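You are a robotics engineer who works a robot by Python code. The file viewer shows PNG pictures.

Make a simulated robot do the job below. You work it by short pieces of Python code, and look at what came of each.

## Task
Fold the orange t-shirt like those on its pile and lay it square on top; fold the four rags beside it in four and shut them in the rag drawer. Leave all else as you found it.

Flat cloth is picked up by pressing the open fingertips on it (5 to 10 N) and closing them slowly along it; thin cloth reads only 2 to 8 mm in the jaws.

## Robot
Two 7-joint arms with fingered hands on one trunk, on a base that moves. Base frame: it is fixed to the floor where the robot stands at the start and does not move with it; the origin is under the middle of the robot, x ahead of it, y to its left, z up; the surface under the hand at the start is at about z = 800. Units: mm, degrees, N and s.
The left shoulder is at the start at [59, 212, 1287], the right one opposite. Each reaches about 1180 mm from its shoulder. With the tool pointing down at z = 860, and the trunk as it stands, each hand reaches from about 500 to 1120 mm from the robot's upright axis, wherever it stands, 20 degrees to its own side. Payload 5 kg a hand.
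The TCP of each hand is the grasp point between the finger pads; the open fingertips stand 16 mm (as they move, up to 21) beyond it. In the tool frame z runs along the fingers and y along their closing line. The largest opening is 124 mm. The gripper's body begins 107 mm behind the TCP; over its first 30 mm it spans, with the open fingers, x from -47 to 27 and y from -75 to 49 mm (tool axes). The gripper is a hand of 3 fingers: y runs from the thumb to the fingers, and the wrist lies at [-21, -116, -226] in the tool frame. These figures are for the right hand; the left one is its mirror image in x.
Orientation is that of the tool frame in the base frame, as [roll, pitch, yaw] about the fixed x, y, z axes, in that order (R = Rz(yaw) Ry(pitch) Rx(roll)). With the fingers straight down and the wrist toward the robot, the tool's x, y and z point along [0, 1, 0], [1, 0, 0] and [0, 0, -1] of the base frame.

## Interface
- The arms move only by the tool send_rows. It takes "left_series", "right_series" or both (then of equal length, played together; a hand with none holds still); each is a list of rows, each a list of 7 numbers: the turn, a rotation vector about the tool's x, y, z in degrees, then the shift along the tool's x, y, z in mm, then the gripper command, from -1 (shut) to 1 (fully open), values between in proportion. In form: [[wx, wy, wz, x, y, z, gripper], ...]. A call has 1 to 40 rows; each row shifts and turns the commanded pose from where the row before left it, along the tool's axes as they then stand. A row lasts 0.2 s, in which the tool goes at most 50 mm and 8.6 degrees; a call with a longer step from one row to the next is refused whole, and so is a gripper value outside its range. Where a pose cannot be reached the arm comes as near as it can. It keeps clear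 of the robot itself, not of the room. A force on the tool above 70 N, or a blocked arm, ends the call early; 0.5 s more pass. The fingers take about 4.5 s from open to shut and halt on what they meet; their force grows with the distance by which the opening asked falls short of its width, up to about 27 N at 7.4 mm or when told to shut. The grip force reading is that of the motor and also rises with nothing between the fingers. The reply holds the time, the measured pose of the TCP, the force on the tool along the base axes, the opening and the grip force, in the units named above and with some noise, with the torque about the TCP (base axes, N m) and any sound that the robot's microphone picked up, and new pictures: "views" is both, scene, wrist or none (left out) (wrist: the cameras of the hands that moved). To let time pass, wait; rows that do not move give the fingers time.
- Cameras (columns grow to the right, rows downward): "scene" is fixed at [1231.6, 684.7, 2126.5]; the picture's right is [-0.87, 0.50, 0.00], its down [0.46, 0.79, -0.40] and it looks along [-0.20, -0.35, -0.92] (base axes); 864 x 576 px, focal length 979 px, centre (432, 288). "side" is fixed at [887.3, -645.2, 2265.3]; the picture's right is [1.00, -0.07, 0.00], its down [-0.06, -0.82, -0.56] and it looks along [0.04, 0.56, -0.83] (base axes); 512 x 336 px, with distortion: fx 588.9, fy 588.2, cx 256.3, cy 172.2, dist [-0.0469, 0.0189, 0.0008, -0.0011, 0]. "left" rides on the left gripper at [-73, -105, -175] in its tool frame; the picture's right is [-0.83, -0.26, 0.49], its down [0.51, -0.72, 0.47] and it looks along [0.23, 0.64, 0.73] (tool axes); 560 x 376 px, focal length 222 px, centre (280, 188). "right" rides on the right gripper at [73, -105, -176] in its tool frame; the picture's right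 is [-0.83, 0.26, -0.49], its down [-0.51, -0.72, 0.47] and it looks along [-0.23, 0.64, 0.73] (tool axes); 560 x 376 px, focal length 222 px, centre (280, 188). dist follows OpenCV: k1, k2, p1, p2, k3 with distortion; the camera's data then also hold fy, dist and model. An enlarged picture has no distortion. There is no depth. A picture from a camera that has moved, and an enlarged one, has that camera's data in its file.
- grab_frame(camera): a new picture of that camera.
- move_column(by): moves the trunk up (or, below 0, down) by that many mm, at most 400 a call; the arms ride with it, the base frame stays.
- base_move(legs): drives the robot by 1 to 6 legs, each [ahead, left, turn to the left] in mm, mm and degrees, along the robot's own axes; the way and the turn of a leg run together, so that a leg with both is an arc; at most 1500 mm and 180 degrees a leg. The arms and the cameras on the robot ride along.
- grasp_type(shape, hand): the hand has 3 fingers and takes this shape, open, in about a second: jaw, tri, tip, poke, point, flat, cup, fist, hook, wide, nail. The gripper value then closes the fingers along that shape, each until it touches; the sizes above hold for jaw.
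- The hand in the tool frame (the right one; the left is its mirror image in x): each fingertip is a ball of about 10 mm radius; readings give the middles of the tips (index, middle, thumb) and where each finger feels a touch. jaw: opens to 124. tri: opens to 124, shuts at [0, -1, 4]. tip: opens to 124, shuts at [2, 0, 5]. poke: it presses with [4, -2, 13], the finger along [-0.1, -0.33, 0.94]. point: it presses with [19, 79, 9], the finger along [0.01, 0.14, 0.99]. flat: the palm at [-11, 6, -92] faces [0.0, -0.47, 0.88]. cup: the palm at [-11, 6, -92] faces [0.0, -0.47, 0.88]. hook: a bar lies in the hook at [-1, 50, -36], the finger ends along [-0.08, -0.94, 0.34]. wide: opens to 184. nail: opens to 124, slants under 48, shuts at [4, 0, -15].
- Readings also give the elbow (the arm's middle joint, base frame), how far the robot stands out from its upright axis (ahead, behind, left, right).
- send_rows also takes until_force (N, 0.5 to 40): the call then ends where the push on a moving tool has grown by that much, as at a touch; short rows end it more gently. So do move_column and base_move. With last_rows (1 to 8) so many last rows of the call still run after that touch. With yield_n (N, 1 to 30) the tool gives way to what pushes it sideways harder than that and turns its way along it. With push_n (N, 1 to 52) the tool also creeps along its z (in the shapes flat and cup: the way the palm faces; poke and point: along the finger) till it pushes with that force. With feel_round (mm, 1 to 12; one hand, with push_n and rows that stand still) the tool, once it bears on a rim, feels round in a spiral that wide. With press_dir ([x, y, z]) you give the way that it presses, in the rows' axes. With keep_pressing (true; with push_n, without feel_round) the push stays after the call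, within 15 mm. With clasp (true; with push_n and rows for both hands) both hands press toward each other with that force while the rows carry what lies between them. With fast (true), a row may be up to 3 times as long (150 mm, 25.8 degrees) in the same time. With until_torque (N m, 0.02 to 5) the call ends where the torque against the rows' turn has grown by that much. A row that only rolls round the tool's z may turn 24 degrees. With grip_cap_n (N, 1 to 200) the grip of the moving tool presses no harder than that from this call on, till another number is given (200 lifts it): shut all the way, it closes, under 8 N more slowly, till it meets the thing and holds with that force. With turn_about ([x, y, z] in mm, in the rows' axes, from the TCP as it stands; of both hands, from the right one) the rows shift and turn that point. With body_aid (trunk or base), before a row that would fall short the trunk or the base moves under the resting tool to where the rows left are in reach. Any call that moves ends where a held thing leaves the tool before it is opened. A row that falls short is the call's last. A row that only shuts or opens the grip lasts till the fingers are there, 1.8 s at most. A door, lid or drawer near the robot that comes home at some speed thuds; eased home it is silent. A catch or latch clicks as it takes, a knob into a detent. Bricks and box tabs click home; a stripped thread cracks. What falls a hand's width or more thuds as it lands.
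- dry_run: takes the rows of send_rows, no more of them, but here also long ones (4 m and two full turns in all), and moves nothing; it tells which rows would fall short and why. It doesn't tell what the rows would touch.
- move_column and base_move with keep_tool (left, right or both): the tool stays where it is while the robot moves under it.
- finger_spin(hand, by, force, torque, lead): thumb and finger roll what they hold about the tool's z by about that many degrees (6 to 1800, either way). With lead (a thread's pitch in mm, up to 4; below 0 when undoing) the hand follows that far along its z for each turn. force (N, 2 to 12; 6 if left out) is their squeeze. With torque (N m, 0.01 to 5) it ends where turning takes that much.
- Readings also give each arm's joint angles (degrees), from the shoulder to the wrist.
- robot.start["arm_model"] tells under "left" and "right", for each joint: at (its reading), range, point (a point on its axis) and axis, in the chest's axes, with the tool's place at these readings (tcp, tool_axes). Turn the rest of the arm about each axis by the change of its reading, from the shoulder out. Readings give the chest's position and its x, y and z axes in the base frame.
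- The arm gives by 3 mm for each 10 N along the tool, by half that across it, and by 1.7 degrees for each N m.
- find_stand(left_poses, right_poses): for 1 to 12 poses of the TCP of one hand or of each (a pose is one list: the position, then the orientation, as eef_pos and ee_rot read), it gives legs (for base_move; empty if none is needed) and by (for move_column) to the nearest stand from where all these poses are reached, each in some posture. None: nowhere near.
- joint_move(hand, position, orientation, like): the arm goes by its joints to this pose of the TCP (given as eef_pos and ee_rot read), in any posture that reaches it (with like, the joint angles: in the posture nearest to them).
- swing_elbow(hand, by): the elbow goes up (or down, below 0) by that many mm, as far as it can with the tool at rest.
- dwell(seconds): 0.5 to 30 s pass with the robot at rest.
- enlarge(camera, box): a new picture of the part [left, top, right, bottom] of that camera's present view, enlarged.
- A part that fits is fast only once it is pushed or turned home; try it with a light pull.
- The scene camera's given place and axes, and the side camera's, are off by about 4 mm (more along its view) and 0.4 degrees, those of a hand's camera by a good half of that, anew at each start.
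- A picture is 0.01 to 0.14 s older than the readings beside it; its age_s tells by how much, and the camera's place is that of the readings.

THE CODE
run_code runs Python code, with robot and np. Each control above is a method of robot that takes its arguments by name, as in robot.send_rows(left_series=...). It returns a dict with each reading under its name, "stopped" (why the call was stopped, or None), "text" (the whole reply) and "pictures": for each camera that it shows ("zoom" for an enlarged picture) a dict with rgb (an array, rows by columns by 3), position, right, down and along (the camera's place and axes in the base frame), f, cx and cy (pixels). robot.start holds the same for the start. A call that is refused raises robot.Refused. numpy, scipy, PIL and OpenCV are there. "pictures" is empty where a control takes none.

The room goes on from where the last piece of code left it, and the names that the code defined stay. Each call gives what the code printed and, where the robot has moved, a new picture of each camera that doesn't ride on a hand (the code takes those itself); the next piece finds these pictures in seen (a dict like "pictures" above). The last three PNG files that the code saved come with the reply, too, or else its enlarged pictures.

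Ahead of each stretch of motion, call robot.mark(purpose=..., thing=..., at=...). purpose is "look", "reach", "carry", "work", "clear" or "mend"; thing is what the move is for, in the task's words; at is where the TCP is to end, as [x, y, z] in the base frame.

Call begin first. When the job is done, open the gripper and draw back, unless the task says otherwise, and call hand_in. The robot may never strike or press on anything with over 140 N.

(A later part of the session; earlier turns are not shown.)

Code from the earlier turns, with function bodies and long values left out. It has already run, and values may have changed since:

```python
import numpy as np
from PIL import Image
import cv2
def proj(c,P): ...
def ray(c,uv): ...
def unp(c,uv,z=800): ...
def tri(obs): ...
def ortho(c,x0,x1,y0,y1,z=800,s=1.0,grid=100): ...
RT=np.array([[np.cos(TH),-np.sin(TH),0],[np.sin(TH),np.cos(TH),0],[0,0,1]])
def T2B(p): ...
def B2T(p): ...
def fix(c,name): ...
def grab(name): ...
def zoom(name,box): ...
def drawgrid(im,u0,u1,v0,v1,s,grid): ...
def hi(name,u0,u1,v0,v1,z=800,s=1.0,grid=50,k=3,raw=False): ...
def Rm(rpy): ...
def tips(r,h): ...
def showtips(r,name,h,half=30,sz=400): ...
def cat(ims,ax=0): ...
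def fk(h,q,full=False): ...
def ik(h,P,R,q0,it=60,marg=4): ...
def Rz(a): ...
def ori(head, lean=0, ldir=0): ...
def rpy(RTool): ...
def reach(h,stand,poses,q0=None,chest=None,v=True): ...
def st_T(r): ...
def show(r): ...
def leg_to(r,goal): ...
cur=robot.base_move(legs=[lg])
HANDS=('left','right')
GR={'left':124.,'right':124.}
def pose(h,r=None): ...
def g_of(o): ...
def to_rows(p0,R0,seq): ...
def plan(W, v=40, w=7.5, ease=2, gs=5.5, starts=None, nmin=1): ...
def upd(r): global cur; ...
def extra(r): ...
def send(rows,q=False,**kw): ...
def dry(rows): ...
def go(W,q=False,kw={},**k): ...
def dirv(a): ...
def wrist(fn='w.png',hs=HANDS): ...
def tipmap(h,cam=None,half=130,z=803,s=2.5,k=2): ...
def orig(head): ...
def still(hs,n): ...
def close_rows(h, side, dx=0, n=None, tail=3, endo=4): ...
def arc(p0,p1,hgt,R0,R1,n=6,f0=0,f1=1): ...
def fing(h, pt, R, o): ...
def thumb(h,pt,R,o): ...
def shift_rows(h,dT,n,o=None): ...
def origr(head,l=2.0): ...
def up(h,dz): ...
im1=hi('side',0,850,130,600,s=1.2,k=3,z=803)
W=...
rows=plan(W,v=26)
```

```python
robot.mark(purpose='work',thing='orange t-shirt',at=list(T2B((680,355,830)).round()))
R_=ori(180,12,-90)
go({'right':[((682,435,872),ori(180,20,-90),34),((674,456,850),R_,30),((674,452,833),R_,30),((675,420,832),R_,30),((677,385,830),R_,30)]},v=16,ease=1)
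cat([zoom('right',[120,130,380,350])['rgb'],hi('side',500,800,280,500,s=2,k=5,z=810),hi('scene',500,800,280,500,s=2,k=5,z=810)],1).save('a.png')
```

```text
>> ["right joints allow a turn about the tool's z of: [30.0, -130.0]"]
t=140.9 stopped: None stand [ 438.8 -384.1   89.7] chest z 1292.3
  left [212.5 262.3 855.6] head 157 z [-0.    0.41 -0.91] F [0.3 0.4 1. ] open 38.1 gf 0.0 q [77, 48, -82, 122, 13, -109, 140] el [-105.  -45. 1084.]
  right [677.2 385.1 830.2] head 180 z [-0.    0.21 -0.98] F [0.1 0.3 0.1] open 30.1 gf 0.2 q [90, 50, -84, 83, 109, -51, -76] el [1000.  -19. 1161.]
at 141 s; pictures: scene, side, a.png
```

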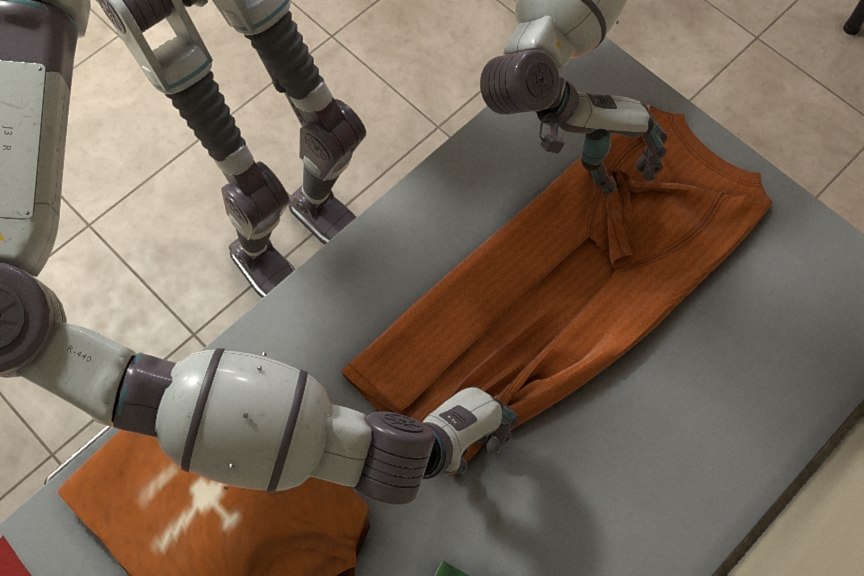

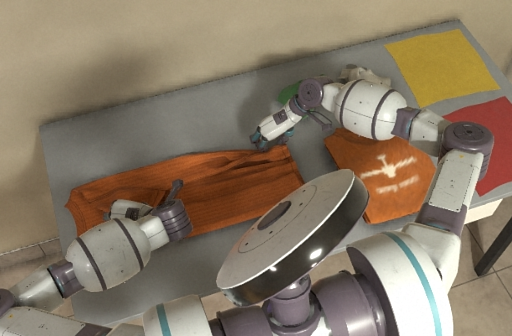

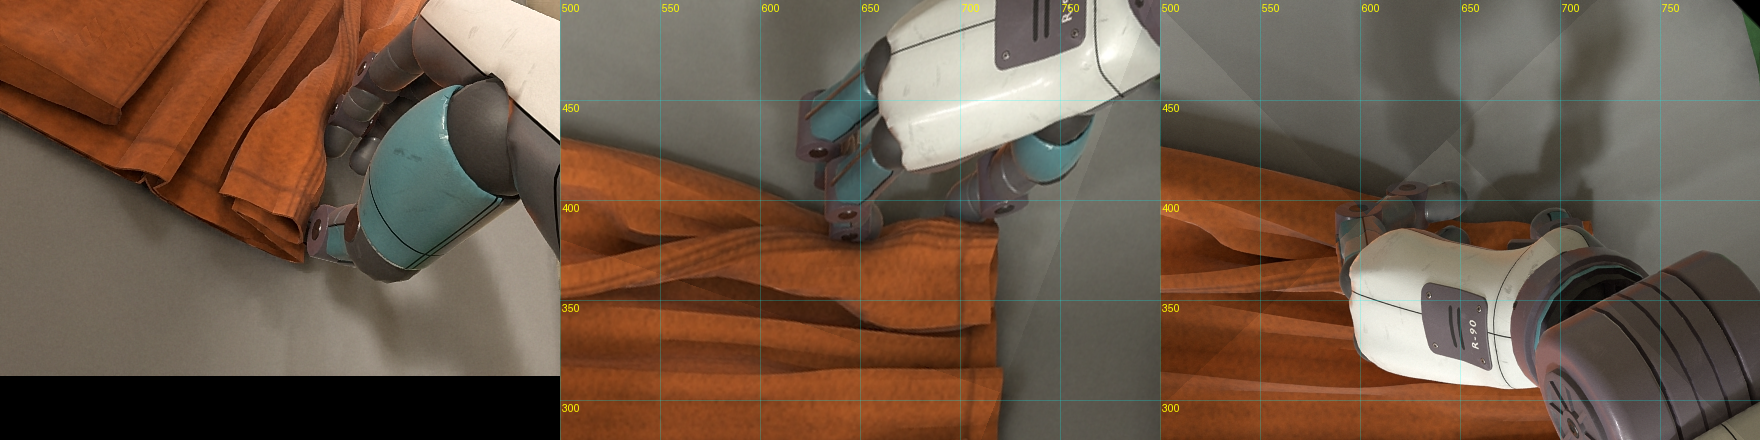

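```python
z=zoom('right',[195,225,290,305]); 
cat([z['rgb'],zoom('side',[245,135,300,170])['rgb']],1).save('a.png'); zr=z
# section through the hem plane u=const from the right camera
def section(name,u,v0,v1,z0,z1,s=6,box=None):
    c=zoom(name,box) if box else grab(name)
    V,Z=np.meshgrid(np.arange(v0,v1,1/s),np.arange(z1,z0,-1/s)); P=T2B(np.stack([np.full_like(V,u),V,Z],-1))
    q=np.nan_to_num(proj(c,P),nan=-1).astype(np.float32)
    im=Image.fromarray(cv2.remap(np.ascontiguousarray(c['rgb']),q[...,0]-.5,q[...,1]-.5,cv2.INTER_LINEAR))
    return drawgrid(im,v0,v1,z0,z1,s,10)
section('right',722,290,420,790,850,s=8,box=[170,215,310,310]).save('b.png')
hi('scene',300,800,130,500,s=2,k=3,z=805).save('c.png')
```

```text
at 141 s; pictures: a.png, b.png, c.png
```

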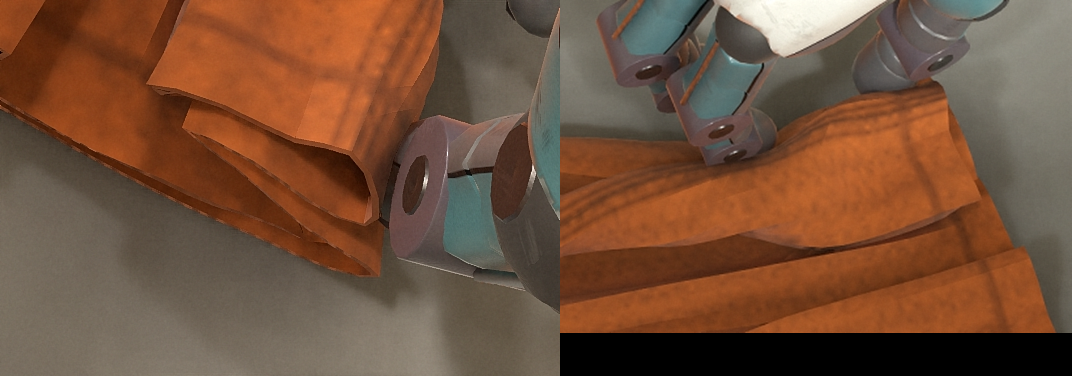

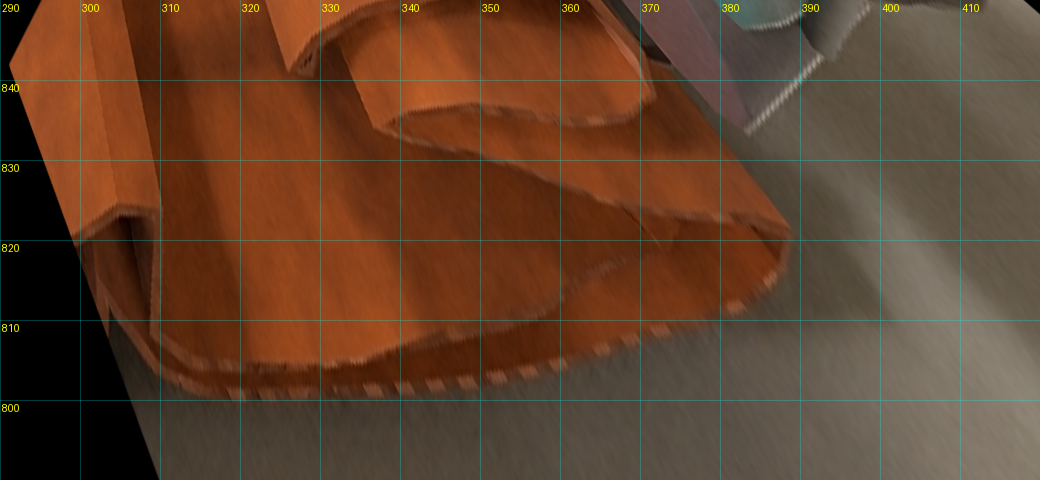

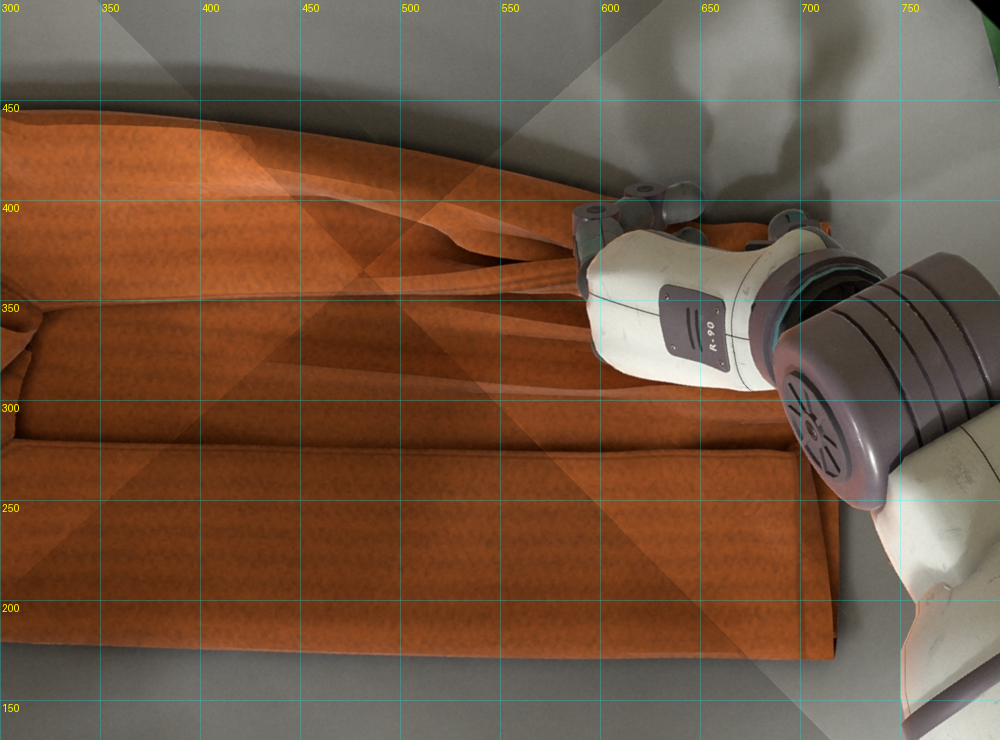

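```python
robot.mark(purpose='mend',thing='orange t-shirt',at=list(T2B((662,415,822)).round()))
go({'right':[((675,392,862),ori(180,6,-90),44),((662,366,866),ori(180,1,0),62),((660,362,830),ori(180,1,0),62)]},v=20,q=True)
send(still(['right'],4),push_n=6)
a=zoom('right',[120,130,380,350])['rgb']
send({'right':shift_rows('right',(0,54,0),6)},push_n=6)
cat([a,zoom('right',[120,130,380,350])['rgb']],1).save('a.png')
cat([hi('scene',0,850,130,500,s=1.4,k=2,z=803),hi('side',0,850,130,500,s=1.4,k=3,z=803)]).save('b.png')
```

```text
>> ["right joints allow a turn about the tool's z of: [210.0, -120.0]"]
  >> ['left_mean force: [0.25, 0.57, 1.11]', 'right_mean force: [0.2, 0.35, 1.97]', "right joints allow a turn about the tool's z of: [210.0, -120.0]"]
t=145.1 stopped: None stand [ 438.8 -384.1   89.6] chest z 1293.3
  left [212.4 262.2 855.6] head 157 z [-0.    0.41 -0.91] F [0.7 0.6 1.2] open 38.1 gf 0.1 q [76, 48, -83, 122, 13, -109, 140] el [-105.  -45. 1085.]
  right [660.  361.6 826.4] head -180 z [-0.01 -0.   -1.  ] F [0.7 0.3 2.8] open 61.6 gf 0.1 q [92, 47, -86, 78, 115, -60, -72] el [ 976.    5. 1161.]
  >> ["right joints allow a turn about the tool's z of: [230.0, -100.0]"]
t=146.8 stopped: None stand [ 438.8 -384.1   89.6] chest z 1293.5
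  left [212.4 261.4 855.8] head 157 z [-0.    0.41 -0.91] F [0.5 0.6 1. ] open 38.1 gf 0.0 q [76, 48, -83, 122, 13, -109, 140] el [-105.  -45. 1085.]
  right [660.  415.3 825.2] head -180 z [-0.01 -0.01 -1.  ] F [-0.1 -1.6  5.6] open 61.4 gf 0.0 q [92, 40, -83, 66, 116, -65, -77] el [ 934.   38. 1152.]
at 147 s; pictures: scene, side, a.png, b.png
```

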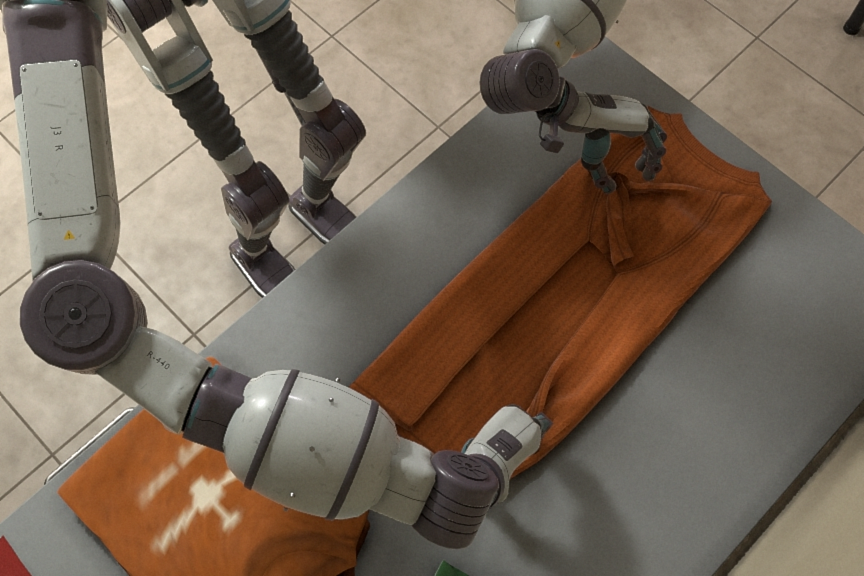

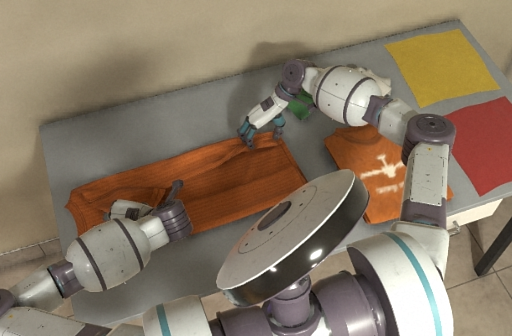

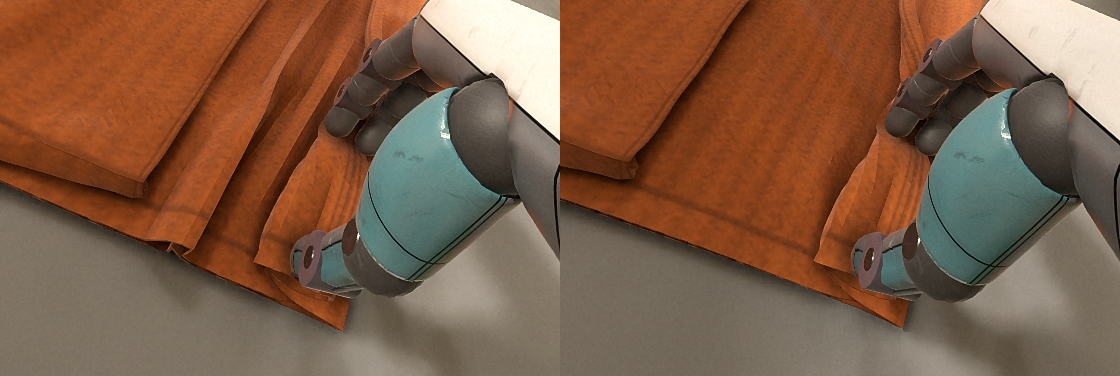

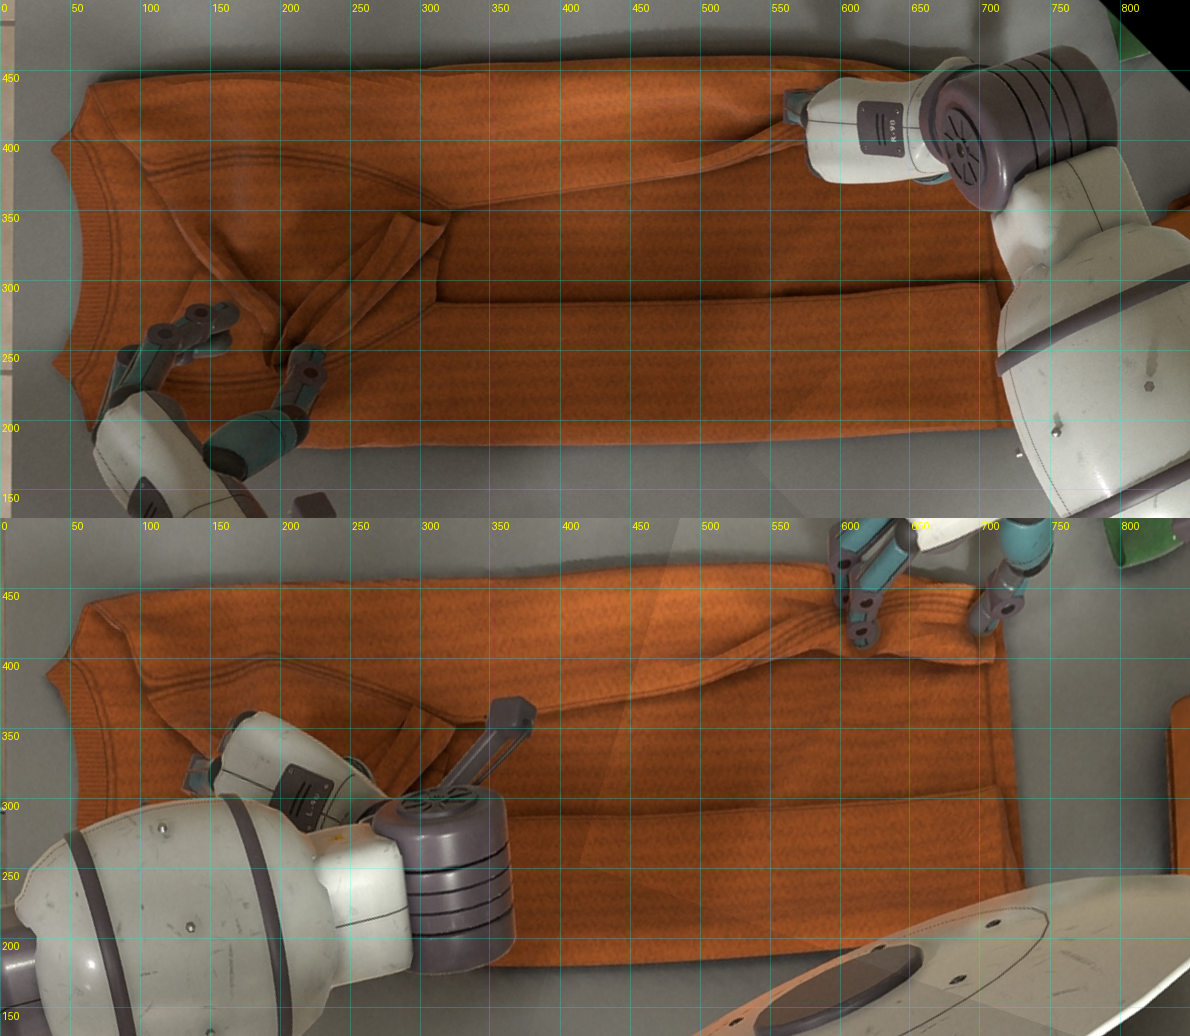

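```python
HL,HR=(682,425),(698,226)
WA={'left':[((225,280,885),ori(140,15,-90),44),((420,390,915),ori(70),56),((640,425,890),ori(8),60),((HL[0],HL[1],850),ori(0,1,0),60)],
    'right':[up('right',16),((700,330,885),ori(180),60),((700,240,875),ori(180),60),((HR[0],HR[1],850),ori(180,1.6,0),60)]}
rowsA=plan(WA,v=42); dry(rowsA)
for ll,lr in((30,25),(35,35)):
    WB={'left':WA['left']+[((654,425,820),ori(0),0)]+arc((654,425,820),(112,415,850),215,ori(0),ori(0,ll,180),n=5),
    'right':WA['right']+[((670,226,820),ori(180),0)]+arc((670,226,820),(105,212,850),215,ori(180),ori(180,lr,180),n=5)}
    rw=plan(WB,v=70,w=14,gs=100,ease=0); dry(rw)
```

```text
dry(24): every row is in reach
left fingertips at the last pose, as now bent (base frame): [[1046.0, 473.0, 843.0], [1040.0, 497.0, 843.0], [986.0, 467.0, 845.0]]
right fingertips at the last pose, as now bent (base frame): [[1047.0, 267.0, 844.0], [1040.0, 290.0, 844.0], [1123.0, 297.0, 843.0]]
dry(24): every row is in reach
left fingertips at the last pose, as now bent (base frame): [[498.0, 312.0, 860.0], [491.0, 336.0, 860.0], [445.0, 308.0, 831.0]]
right fingertips at the last pose, as now bent (base frame): [[484.0, 99.0, 832.0], [477.0, 122.0, 831.0], [552.0, 127.0, 867.0]]
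dry(24): every row is in reach
left fingertips at the last pose, as now bent (base frame): [[497.0, 312.0, 863.0], [490.0, 336.0, 863.0], [446.0, 308.0, 829.0]]
right fingertips at the last pose, as now bent (base frame): [[488.0, 100.0, 826.0], [481.0, 123.0, 826.0], [549.0, 126.0, 874.0]]
at 147 s; pictures: scene, side
```

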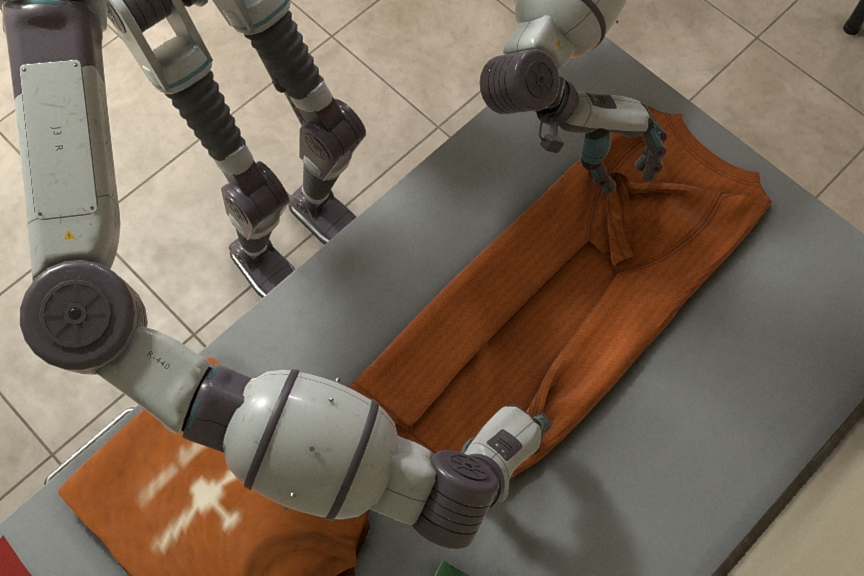

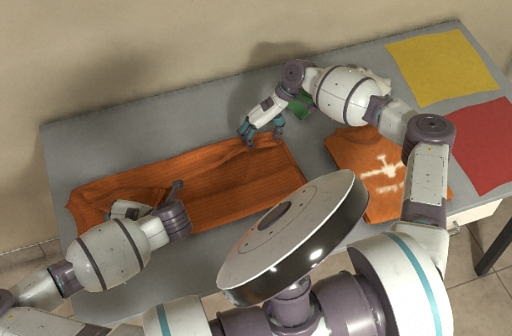

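```python
robot.mark(purpose='reach',thing='orange t-shirt',at=list(T2B((698,226,820)).round()))
send(rowsA)
cat([tipmap('left',z=808,half=110,s=3),tipmap('right',z=808,half=110,s=3)],1).save('a.png')
cat([hi('scene',0,850,130,500,s=1.4,k=2,z=803),hi('side',0,850,130,500,s=1.4,k=3,z=803)]).save('b.png')
```

```text
>> ["left joints allow a turn about the tool's z of: [20.0, -150.0]", "right joints allow a turn about the tool's z of: [200.0, -140.0]"]
t=152.1 stopped: None stand [ 438.8 -384.2   89.7] chest z 1292.9
  left [681.5 426.1 848.5] head 0 z [-0.02 -0.   -1.  ] F [-0.5  0.5 -0.3] open 59.2 gf 0.2 q [95, 0, -83, 48, 99, -58, -52] el [ 268.  130. 1141.]
  right [698.6 226.7 847.1] head 180 z [-0.03 -0.   -1.  ] F [-0.   0.2 -0.1] open 60.5 gf 0.2 q [88, 64, -85, 102, 112, -55, -67] el [1064. -103. 1186.]
at 152 s; pictures: scene, side, a.png, b.png
```

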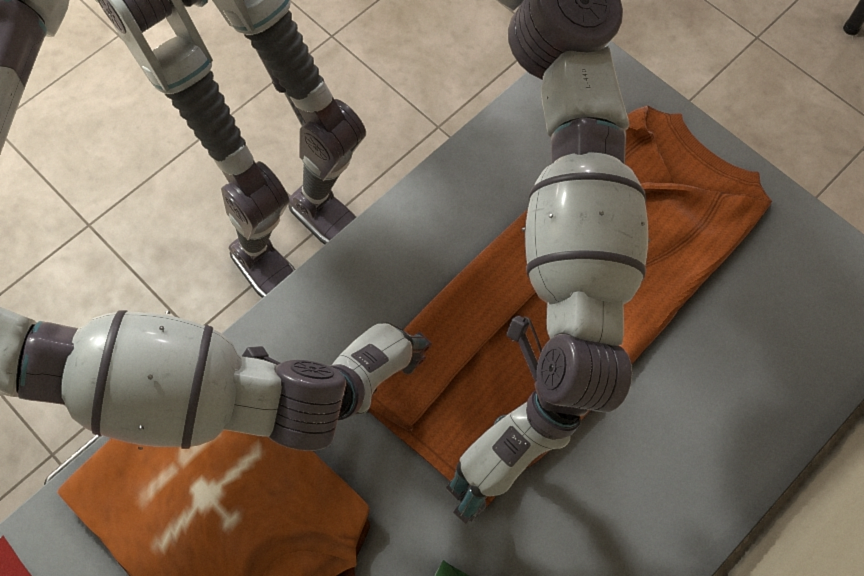

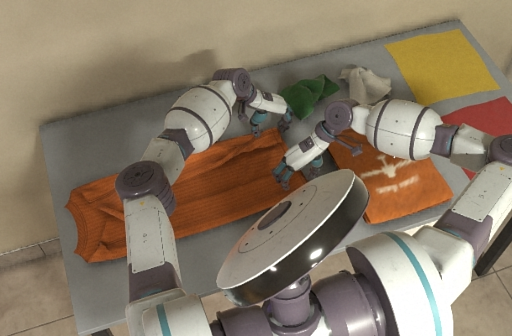

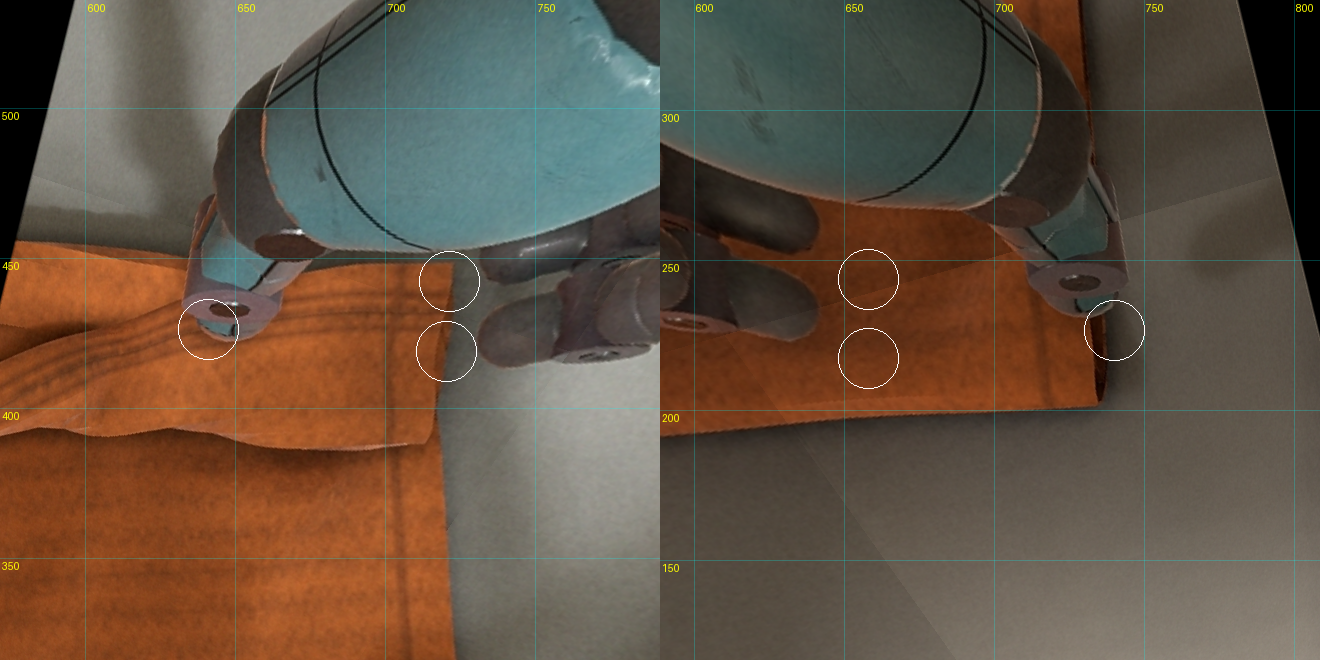

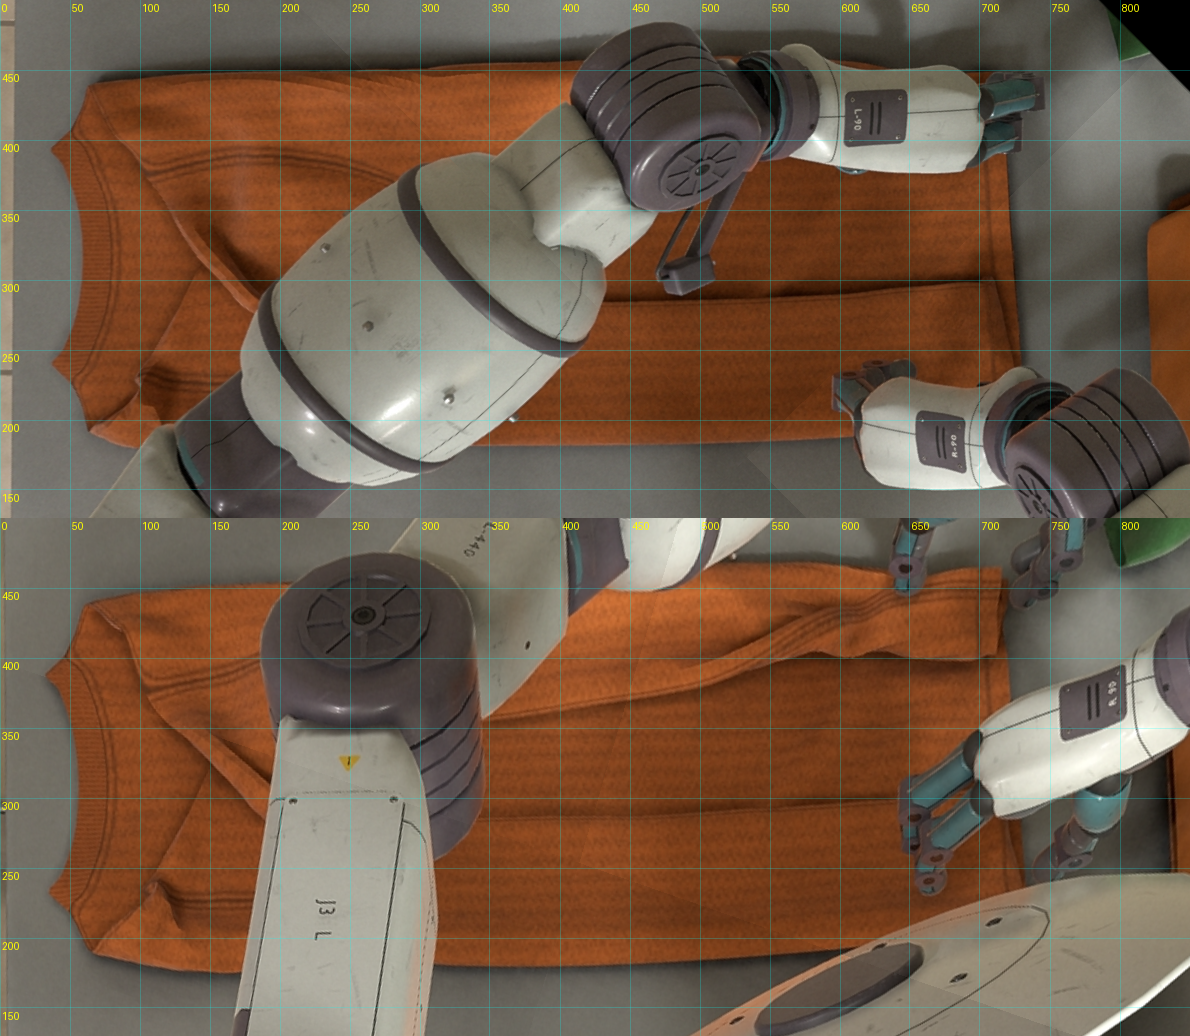

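```python
def loc_of(h,which,o):
    o=max(o,2)
    return np.array([3.2 if h=='left' else -3.4,o/2+9.5,5.0]) if which=='f' else np.array([0,-(o/2+9.7),3.0])
def pinch_seq(h,head,inner,hgt,o0,n,maxlean=15,slide=0):
    # inner: 'f' or 't' stays put (slides by 'slide' outward); the hand leans toward the outer tip so that it stays hgt lower
    out_dir=head+180 if inner=='f' else head; bias=2 if inner=='f' else -2
    def Rof(o): return ori(head,min(maxlean,np.degrees(np.arcsin(np.clip((hgt+bias)/(max(o,2)+19.2),-1,1)))),out_dir)
    R0=Rof(o0); anchor=R0@loc_of(h,inner,o0); seq=[]
    for i,o in enumerate(np.linspace(o0,0,n+1)[1:]):
        R=Rof(o); seq.append((anchor+dirv(out_dir)*slide*(i+1)/n-R@loc_of(h,inner,o),R,o))
    return R0,to_rows(np.zeros(3),R0,seq)
RL0,cl=pinch_seq('left',0,'t',8,62,15); RR0,cr_=pinch_seq('right',180,'f',4.5,62,15)
go({'left':[((689,420,826),RL0,62)],'right':[((705,228,824),RR0,62)]},ease=1,q=True,v=20)
send(still(HANDS,4),push_n=8)
for h in HANDS: print(h,B2T(tips(cur,h)).round(1),(np.array(cur[h+'_torque'])@RT).round(2))
robot.mark(purpose='work',thing='orange t-shirt',at=list(T2B((105,212,850)).round()))
send({'left':cl[:10],'right':cr_[:10]},push_n=8)
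for h in HANDS: print(h,B2T(tips(cur,h)).round(1),(np.array(cur[h+'_torque'])@RT).round(2))
cat([zoom('left',[200,170,400,320])['rgb'],zoom('right',[160,170,360,320])['rgb']],1).save('a.png')
```

```text
>> ["left joints allow a turn about the tool's z of: [20.0, -140.0]", "right joints allow a turn about the tool's z of: [40.0, -130.0]"]
  >> ['left_mean force: [0.02, 1.07, 5.3]', 'left_touch: [[-13.1, 43.5, 16.2], -, -]', 'right_mean force: [0.48, 0.45, 4.78]', 'right_touch: [-, -, [3.5, -46.7, 15.3]]', "left joints allow a turn about the tool's z of: [20.0, -140.0]", "right joints allow a turn about the tool's z of: [40.0, -130.0]"]
t=155.2 stopped: None stand [ 438.8 -384.1   89.7] chest z 1293.0
  left [689.1 420.2 821.5] head 0 z [-0.07 -0.   -1.  ] F [0.5 2.1 8.5] open 61.4 gf 0.2 q [94, -3, -84, 44, 97, -58, -51] el [ 290.  126. 1133.]
  right [704.2 228.1 820.4] head -180 z [-0.07  0.01 -1.  ] F [0.4 0.7 6.2] open 61.6 gf 0.1 q [85, 63, -84, 99, 115, -53, -72] el [1064. -106. 1172.]
left [[728.9 412.3 814.1]
 [730.3 435.2 814.1]
 [647.4 420.2 821.4]] [-0.05 -0.16  0.07]
right [[663.5 218.5 818.4]
 [663.4 244.7 818.3]
 [745.3 229.2 814.9]] [ 0.   -0.29  0.03]
  >> ['left_touch: [[-13.7, 15.5, 14.0], -, -]', "left joints allow a turn about the tool's z of: [20.0, -140.0]", "right joints allow a turn about the tool's z of: [40.0, -130.0]"]
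t=157.8 stopped: None stand [ 438.8 -384.2   89.7] chest z 1292.8
  left [669.3 419.7 818.9] head 0 z [-0.15 -0.   -0.99] F [0.6 0.2 4.9] open 20.0 gf 9.5 q [95, -2, -86, 45, 95, -60, -49] el [ 286.  128. 1140.]
  right [684.1 228.7 817.1] head -180 z [-0.17  0.   -0.99] F [ 0.2 -0.1  0.8] open 19.1 gf 9.5 q [82, 62, -81, 98, 120, -52, -77] el [1060. -106. 1158.]
left [[683.9 409.4 813.9]
 [688.1 435.6 812.6]
 [661.3 417.8 820.7]] [-0.03 -0.12  0.03]
right [[668.4 220.8 817. ]
 [667.8 245.1 818.3]
 [690.4 227.5 815.6]] [-0.    0.06  0.  ]
at 158 s; pictures: scene, side, a.png
```

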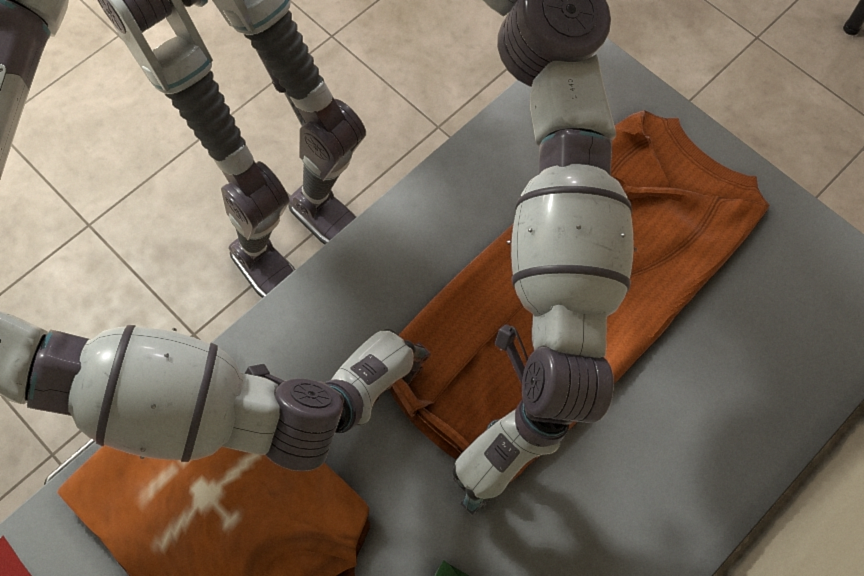

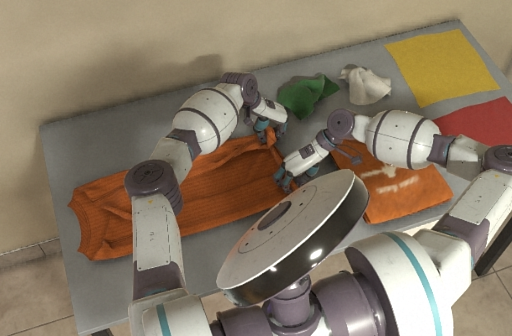

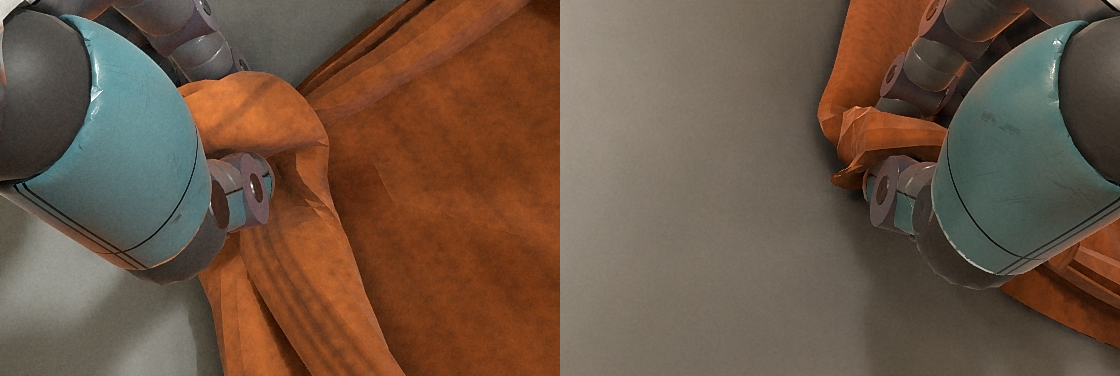

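```python
send({'left':close_rows('left',0,tail=1,n=4),'right':close_rows('right',0,tail=1,n=4)},push_n=5)
pL,RL=pose('left');pR,RR=pose('right')
eL,eR=(135,412,850),(135,216,850); ReL,ReR=ori(0,35,180),ori(180,35,180)
W={'left':arc(pL,eL,205,RL,ReL,f1=0.86,n=8),'right':arc(pR,eR,205,RR,ReR,f1=0.86,n=8)}
rows=plan(W,v=34); t=dry(rows)
if cur['left_opening']>2 and cur['right_opening']>2: send(rows)
cat([grab('left')['rgb'],grab('right')['rgb']],1).save('b.png')
cat([hi('scene',0,700,130,520,s=1.6,k=2,z=803),hi('side',0,700,130,520,s=1.6,k=3,z=803)]).save('a.png')
```

```text
>> ['left_mean force: [-0.65, -0.2, 4.87]', 'left_touch: [[-13.5, 12.0, 15.5], -, -]', 'right_mean force: [-0.13, -0.15, 4.89]', 'right_touch: [-, -, [5.1, -11.0, 14.2]]', "left joints allow a turn about the tool's z of: [20.0, -140.0]", "right joints allow a turn about the tool's z of: [40.0, -130.0]"]
t=160.5 stopped: None stand [ 438.8 -384.1   89.6] chest z 1292.9
  left [668.3 419.4 819.4] head 0 z [-0.15 -0.   -0.99] F [-0.9  1.2  5.5] open 11.7 gf 26.9 q [95, -2, -86, 45, 95, -60, -49] el [ 286.  128. 1140.]
  right [683.4 227.8 818.2] head -180 z [-0.17  0.   -0.99] F [ 0.1 -0.5  6. ] open 7.5 gf 26.9 q [82, 62, -81, 98, 120, -52, -77] el [1059. -107. 1158.]
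dry(21): every row is in reach
left fingertips at the last pose, as now bent (base frame): [[547.0, 325.0, 936.0], [543.0, 350.0, 937.0], [524.0, 327.0, 927.0]]
right fingertips at the last pose, as now bent (base frame): [[578.0, 133.0, 921.0], [572.0, 155.0, 921.0], [593.0, 144.0, 933.0]]
  >> ["left joints allow a turn about the tool's z of: [90.0, -120.0]", "right joints allow a turn about the tool's z of: [120.0, -80.0]"]
t=165.4 stopped: None stand [ 438.8 -384.1   89.6] chest z 1293.1
  left [177.5 414.6 933.1] head -0 z [ 0.48 -0.   -0.88] F [ 1.2 -0.1  0.3] open 11.7 gf 27.0 q [81, 44, -56, 60, 131, -80, -88] el [ -79.   -3. 1108.]
  right [179.5 220.6 930.7] head 180 z [ 0.48 -0.01 -0.88] F [ 0.2  1.  -0.5] open 6.2 gf 26.8 q [108, -2, -96, 80, 87, -75, -8] el [ 602.  148. 1237.]
at 166 s; pictures: scene, side, b.png, a.png
```

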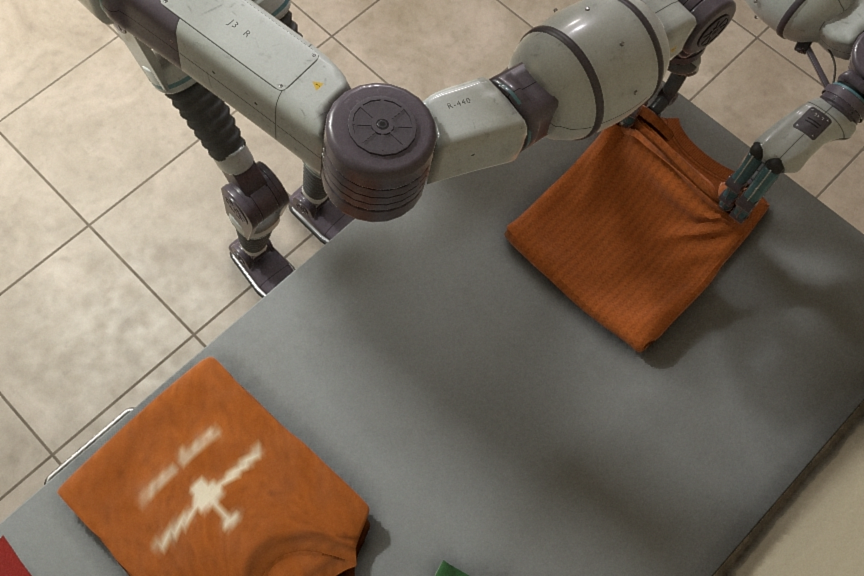

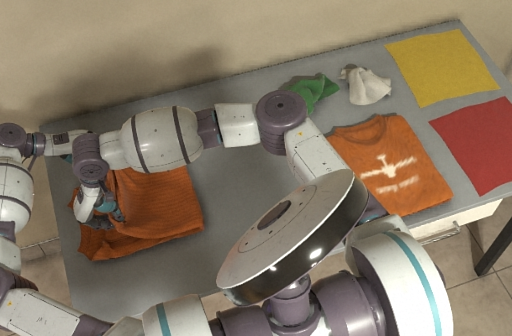

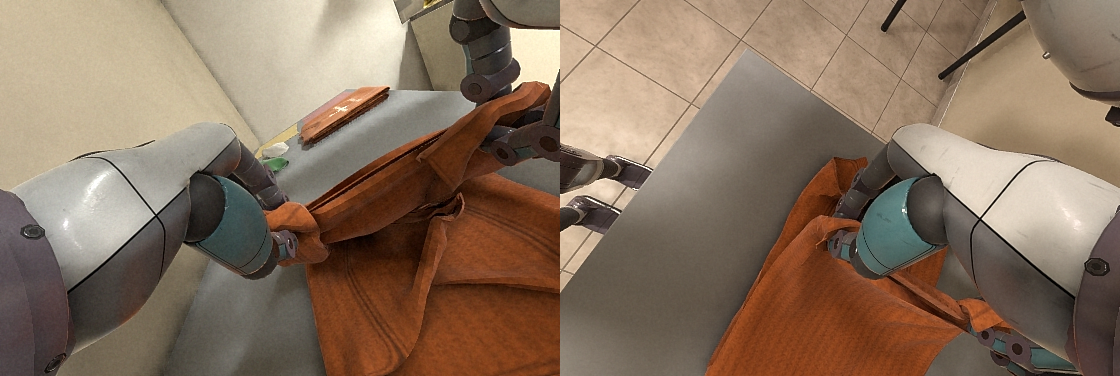

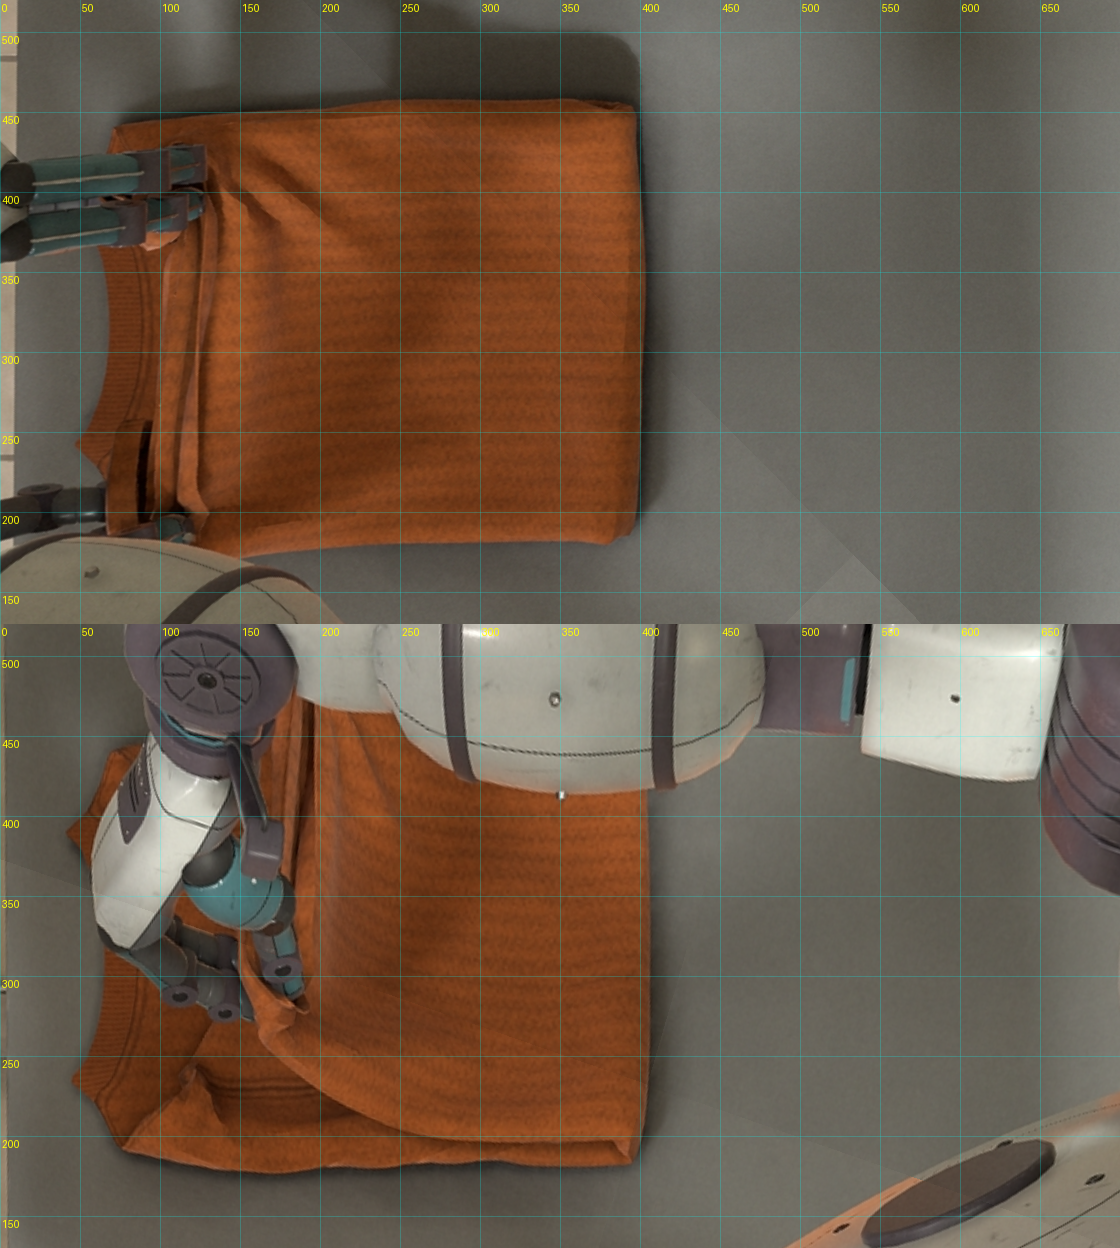

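```python
go({'left':[((138,413,880),ori(0,34,180),None),((119,412,846),ori(0,38,180),None)],'right':[((140,217,880),ori(180,34,180),None),((121,216,844),ori(180,38,180),None)]},v=22,q=True)
GR['left']=GR['right']=0
go({'left':[((116,412,850),ori(0,30,180),30)],'right':[((118,216,848),ori(180,30,180),30)]},v=22,ease=1)
for h in HANDS: print(h,B2T(tips(cur,h)).round(1))
cat([zoom('left',[220,100,560,376])['rgb'],zoom('right',[200,130,480,376])['rgb']],1).save('b.png')
cat([hi('scene',0,450,130,520,s=2,k=3,z=825),hi('side',0,450,130,520,s=2,k=4,z=825)],1).save('a.png')
```

```text
>> ["left joints allow a turn about the tool's z of: [20.0, -80.0]", "right joints allow a turn about the tool's z of: [70.0, -30.0]"]
  >> ["left joints allow a turn about the tool's z of: [40.0, -80.0]", "right joints allow a turn about the tool's z of: [90.0, -40.0]"]
t=169.4 stopped: None stand [ 438.8 -384.1   89.7] chest z 1293.2
  left [116.6 411.5 849.7] head 0 z [ 0.5  -0.01 -0.87] F [1.2 1.  0.8] open 28.8 gf 0.0 q [79, 40, -56, 45, 132, -86, -100] el [ -58.    3. 1087.]
  right [118.1 216.1 847.8] head -180 z [ 0.5   0.   -0.87] F [ 0.1  0.2 -0.3] open 28.6 gf 0.0 q [95, -11, -90, 67, 74, -79, -12] el [ 530.  115. 1143.]
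left [[140.5 403.6 857.2]
 [139.8 427.8 857.3]
 [ 96.7 411.4 833.4]]
right [[100.4 207.9 831.1]
 [ 99.5 232.2 830.9]
 [142.5 215.8 857.3]]
at 170 s; pictures: scene, side, b.png, a.png
```

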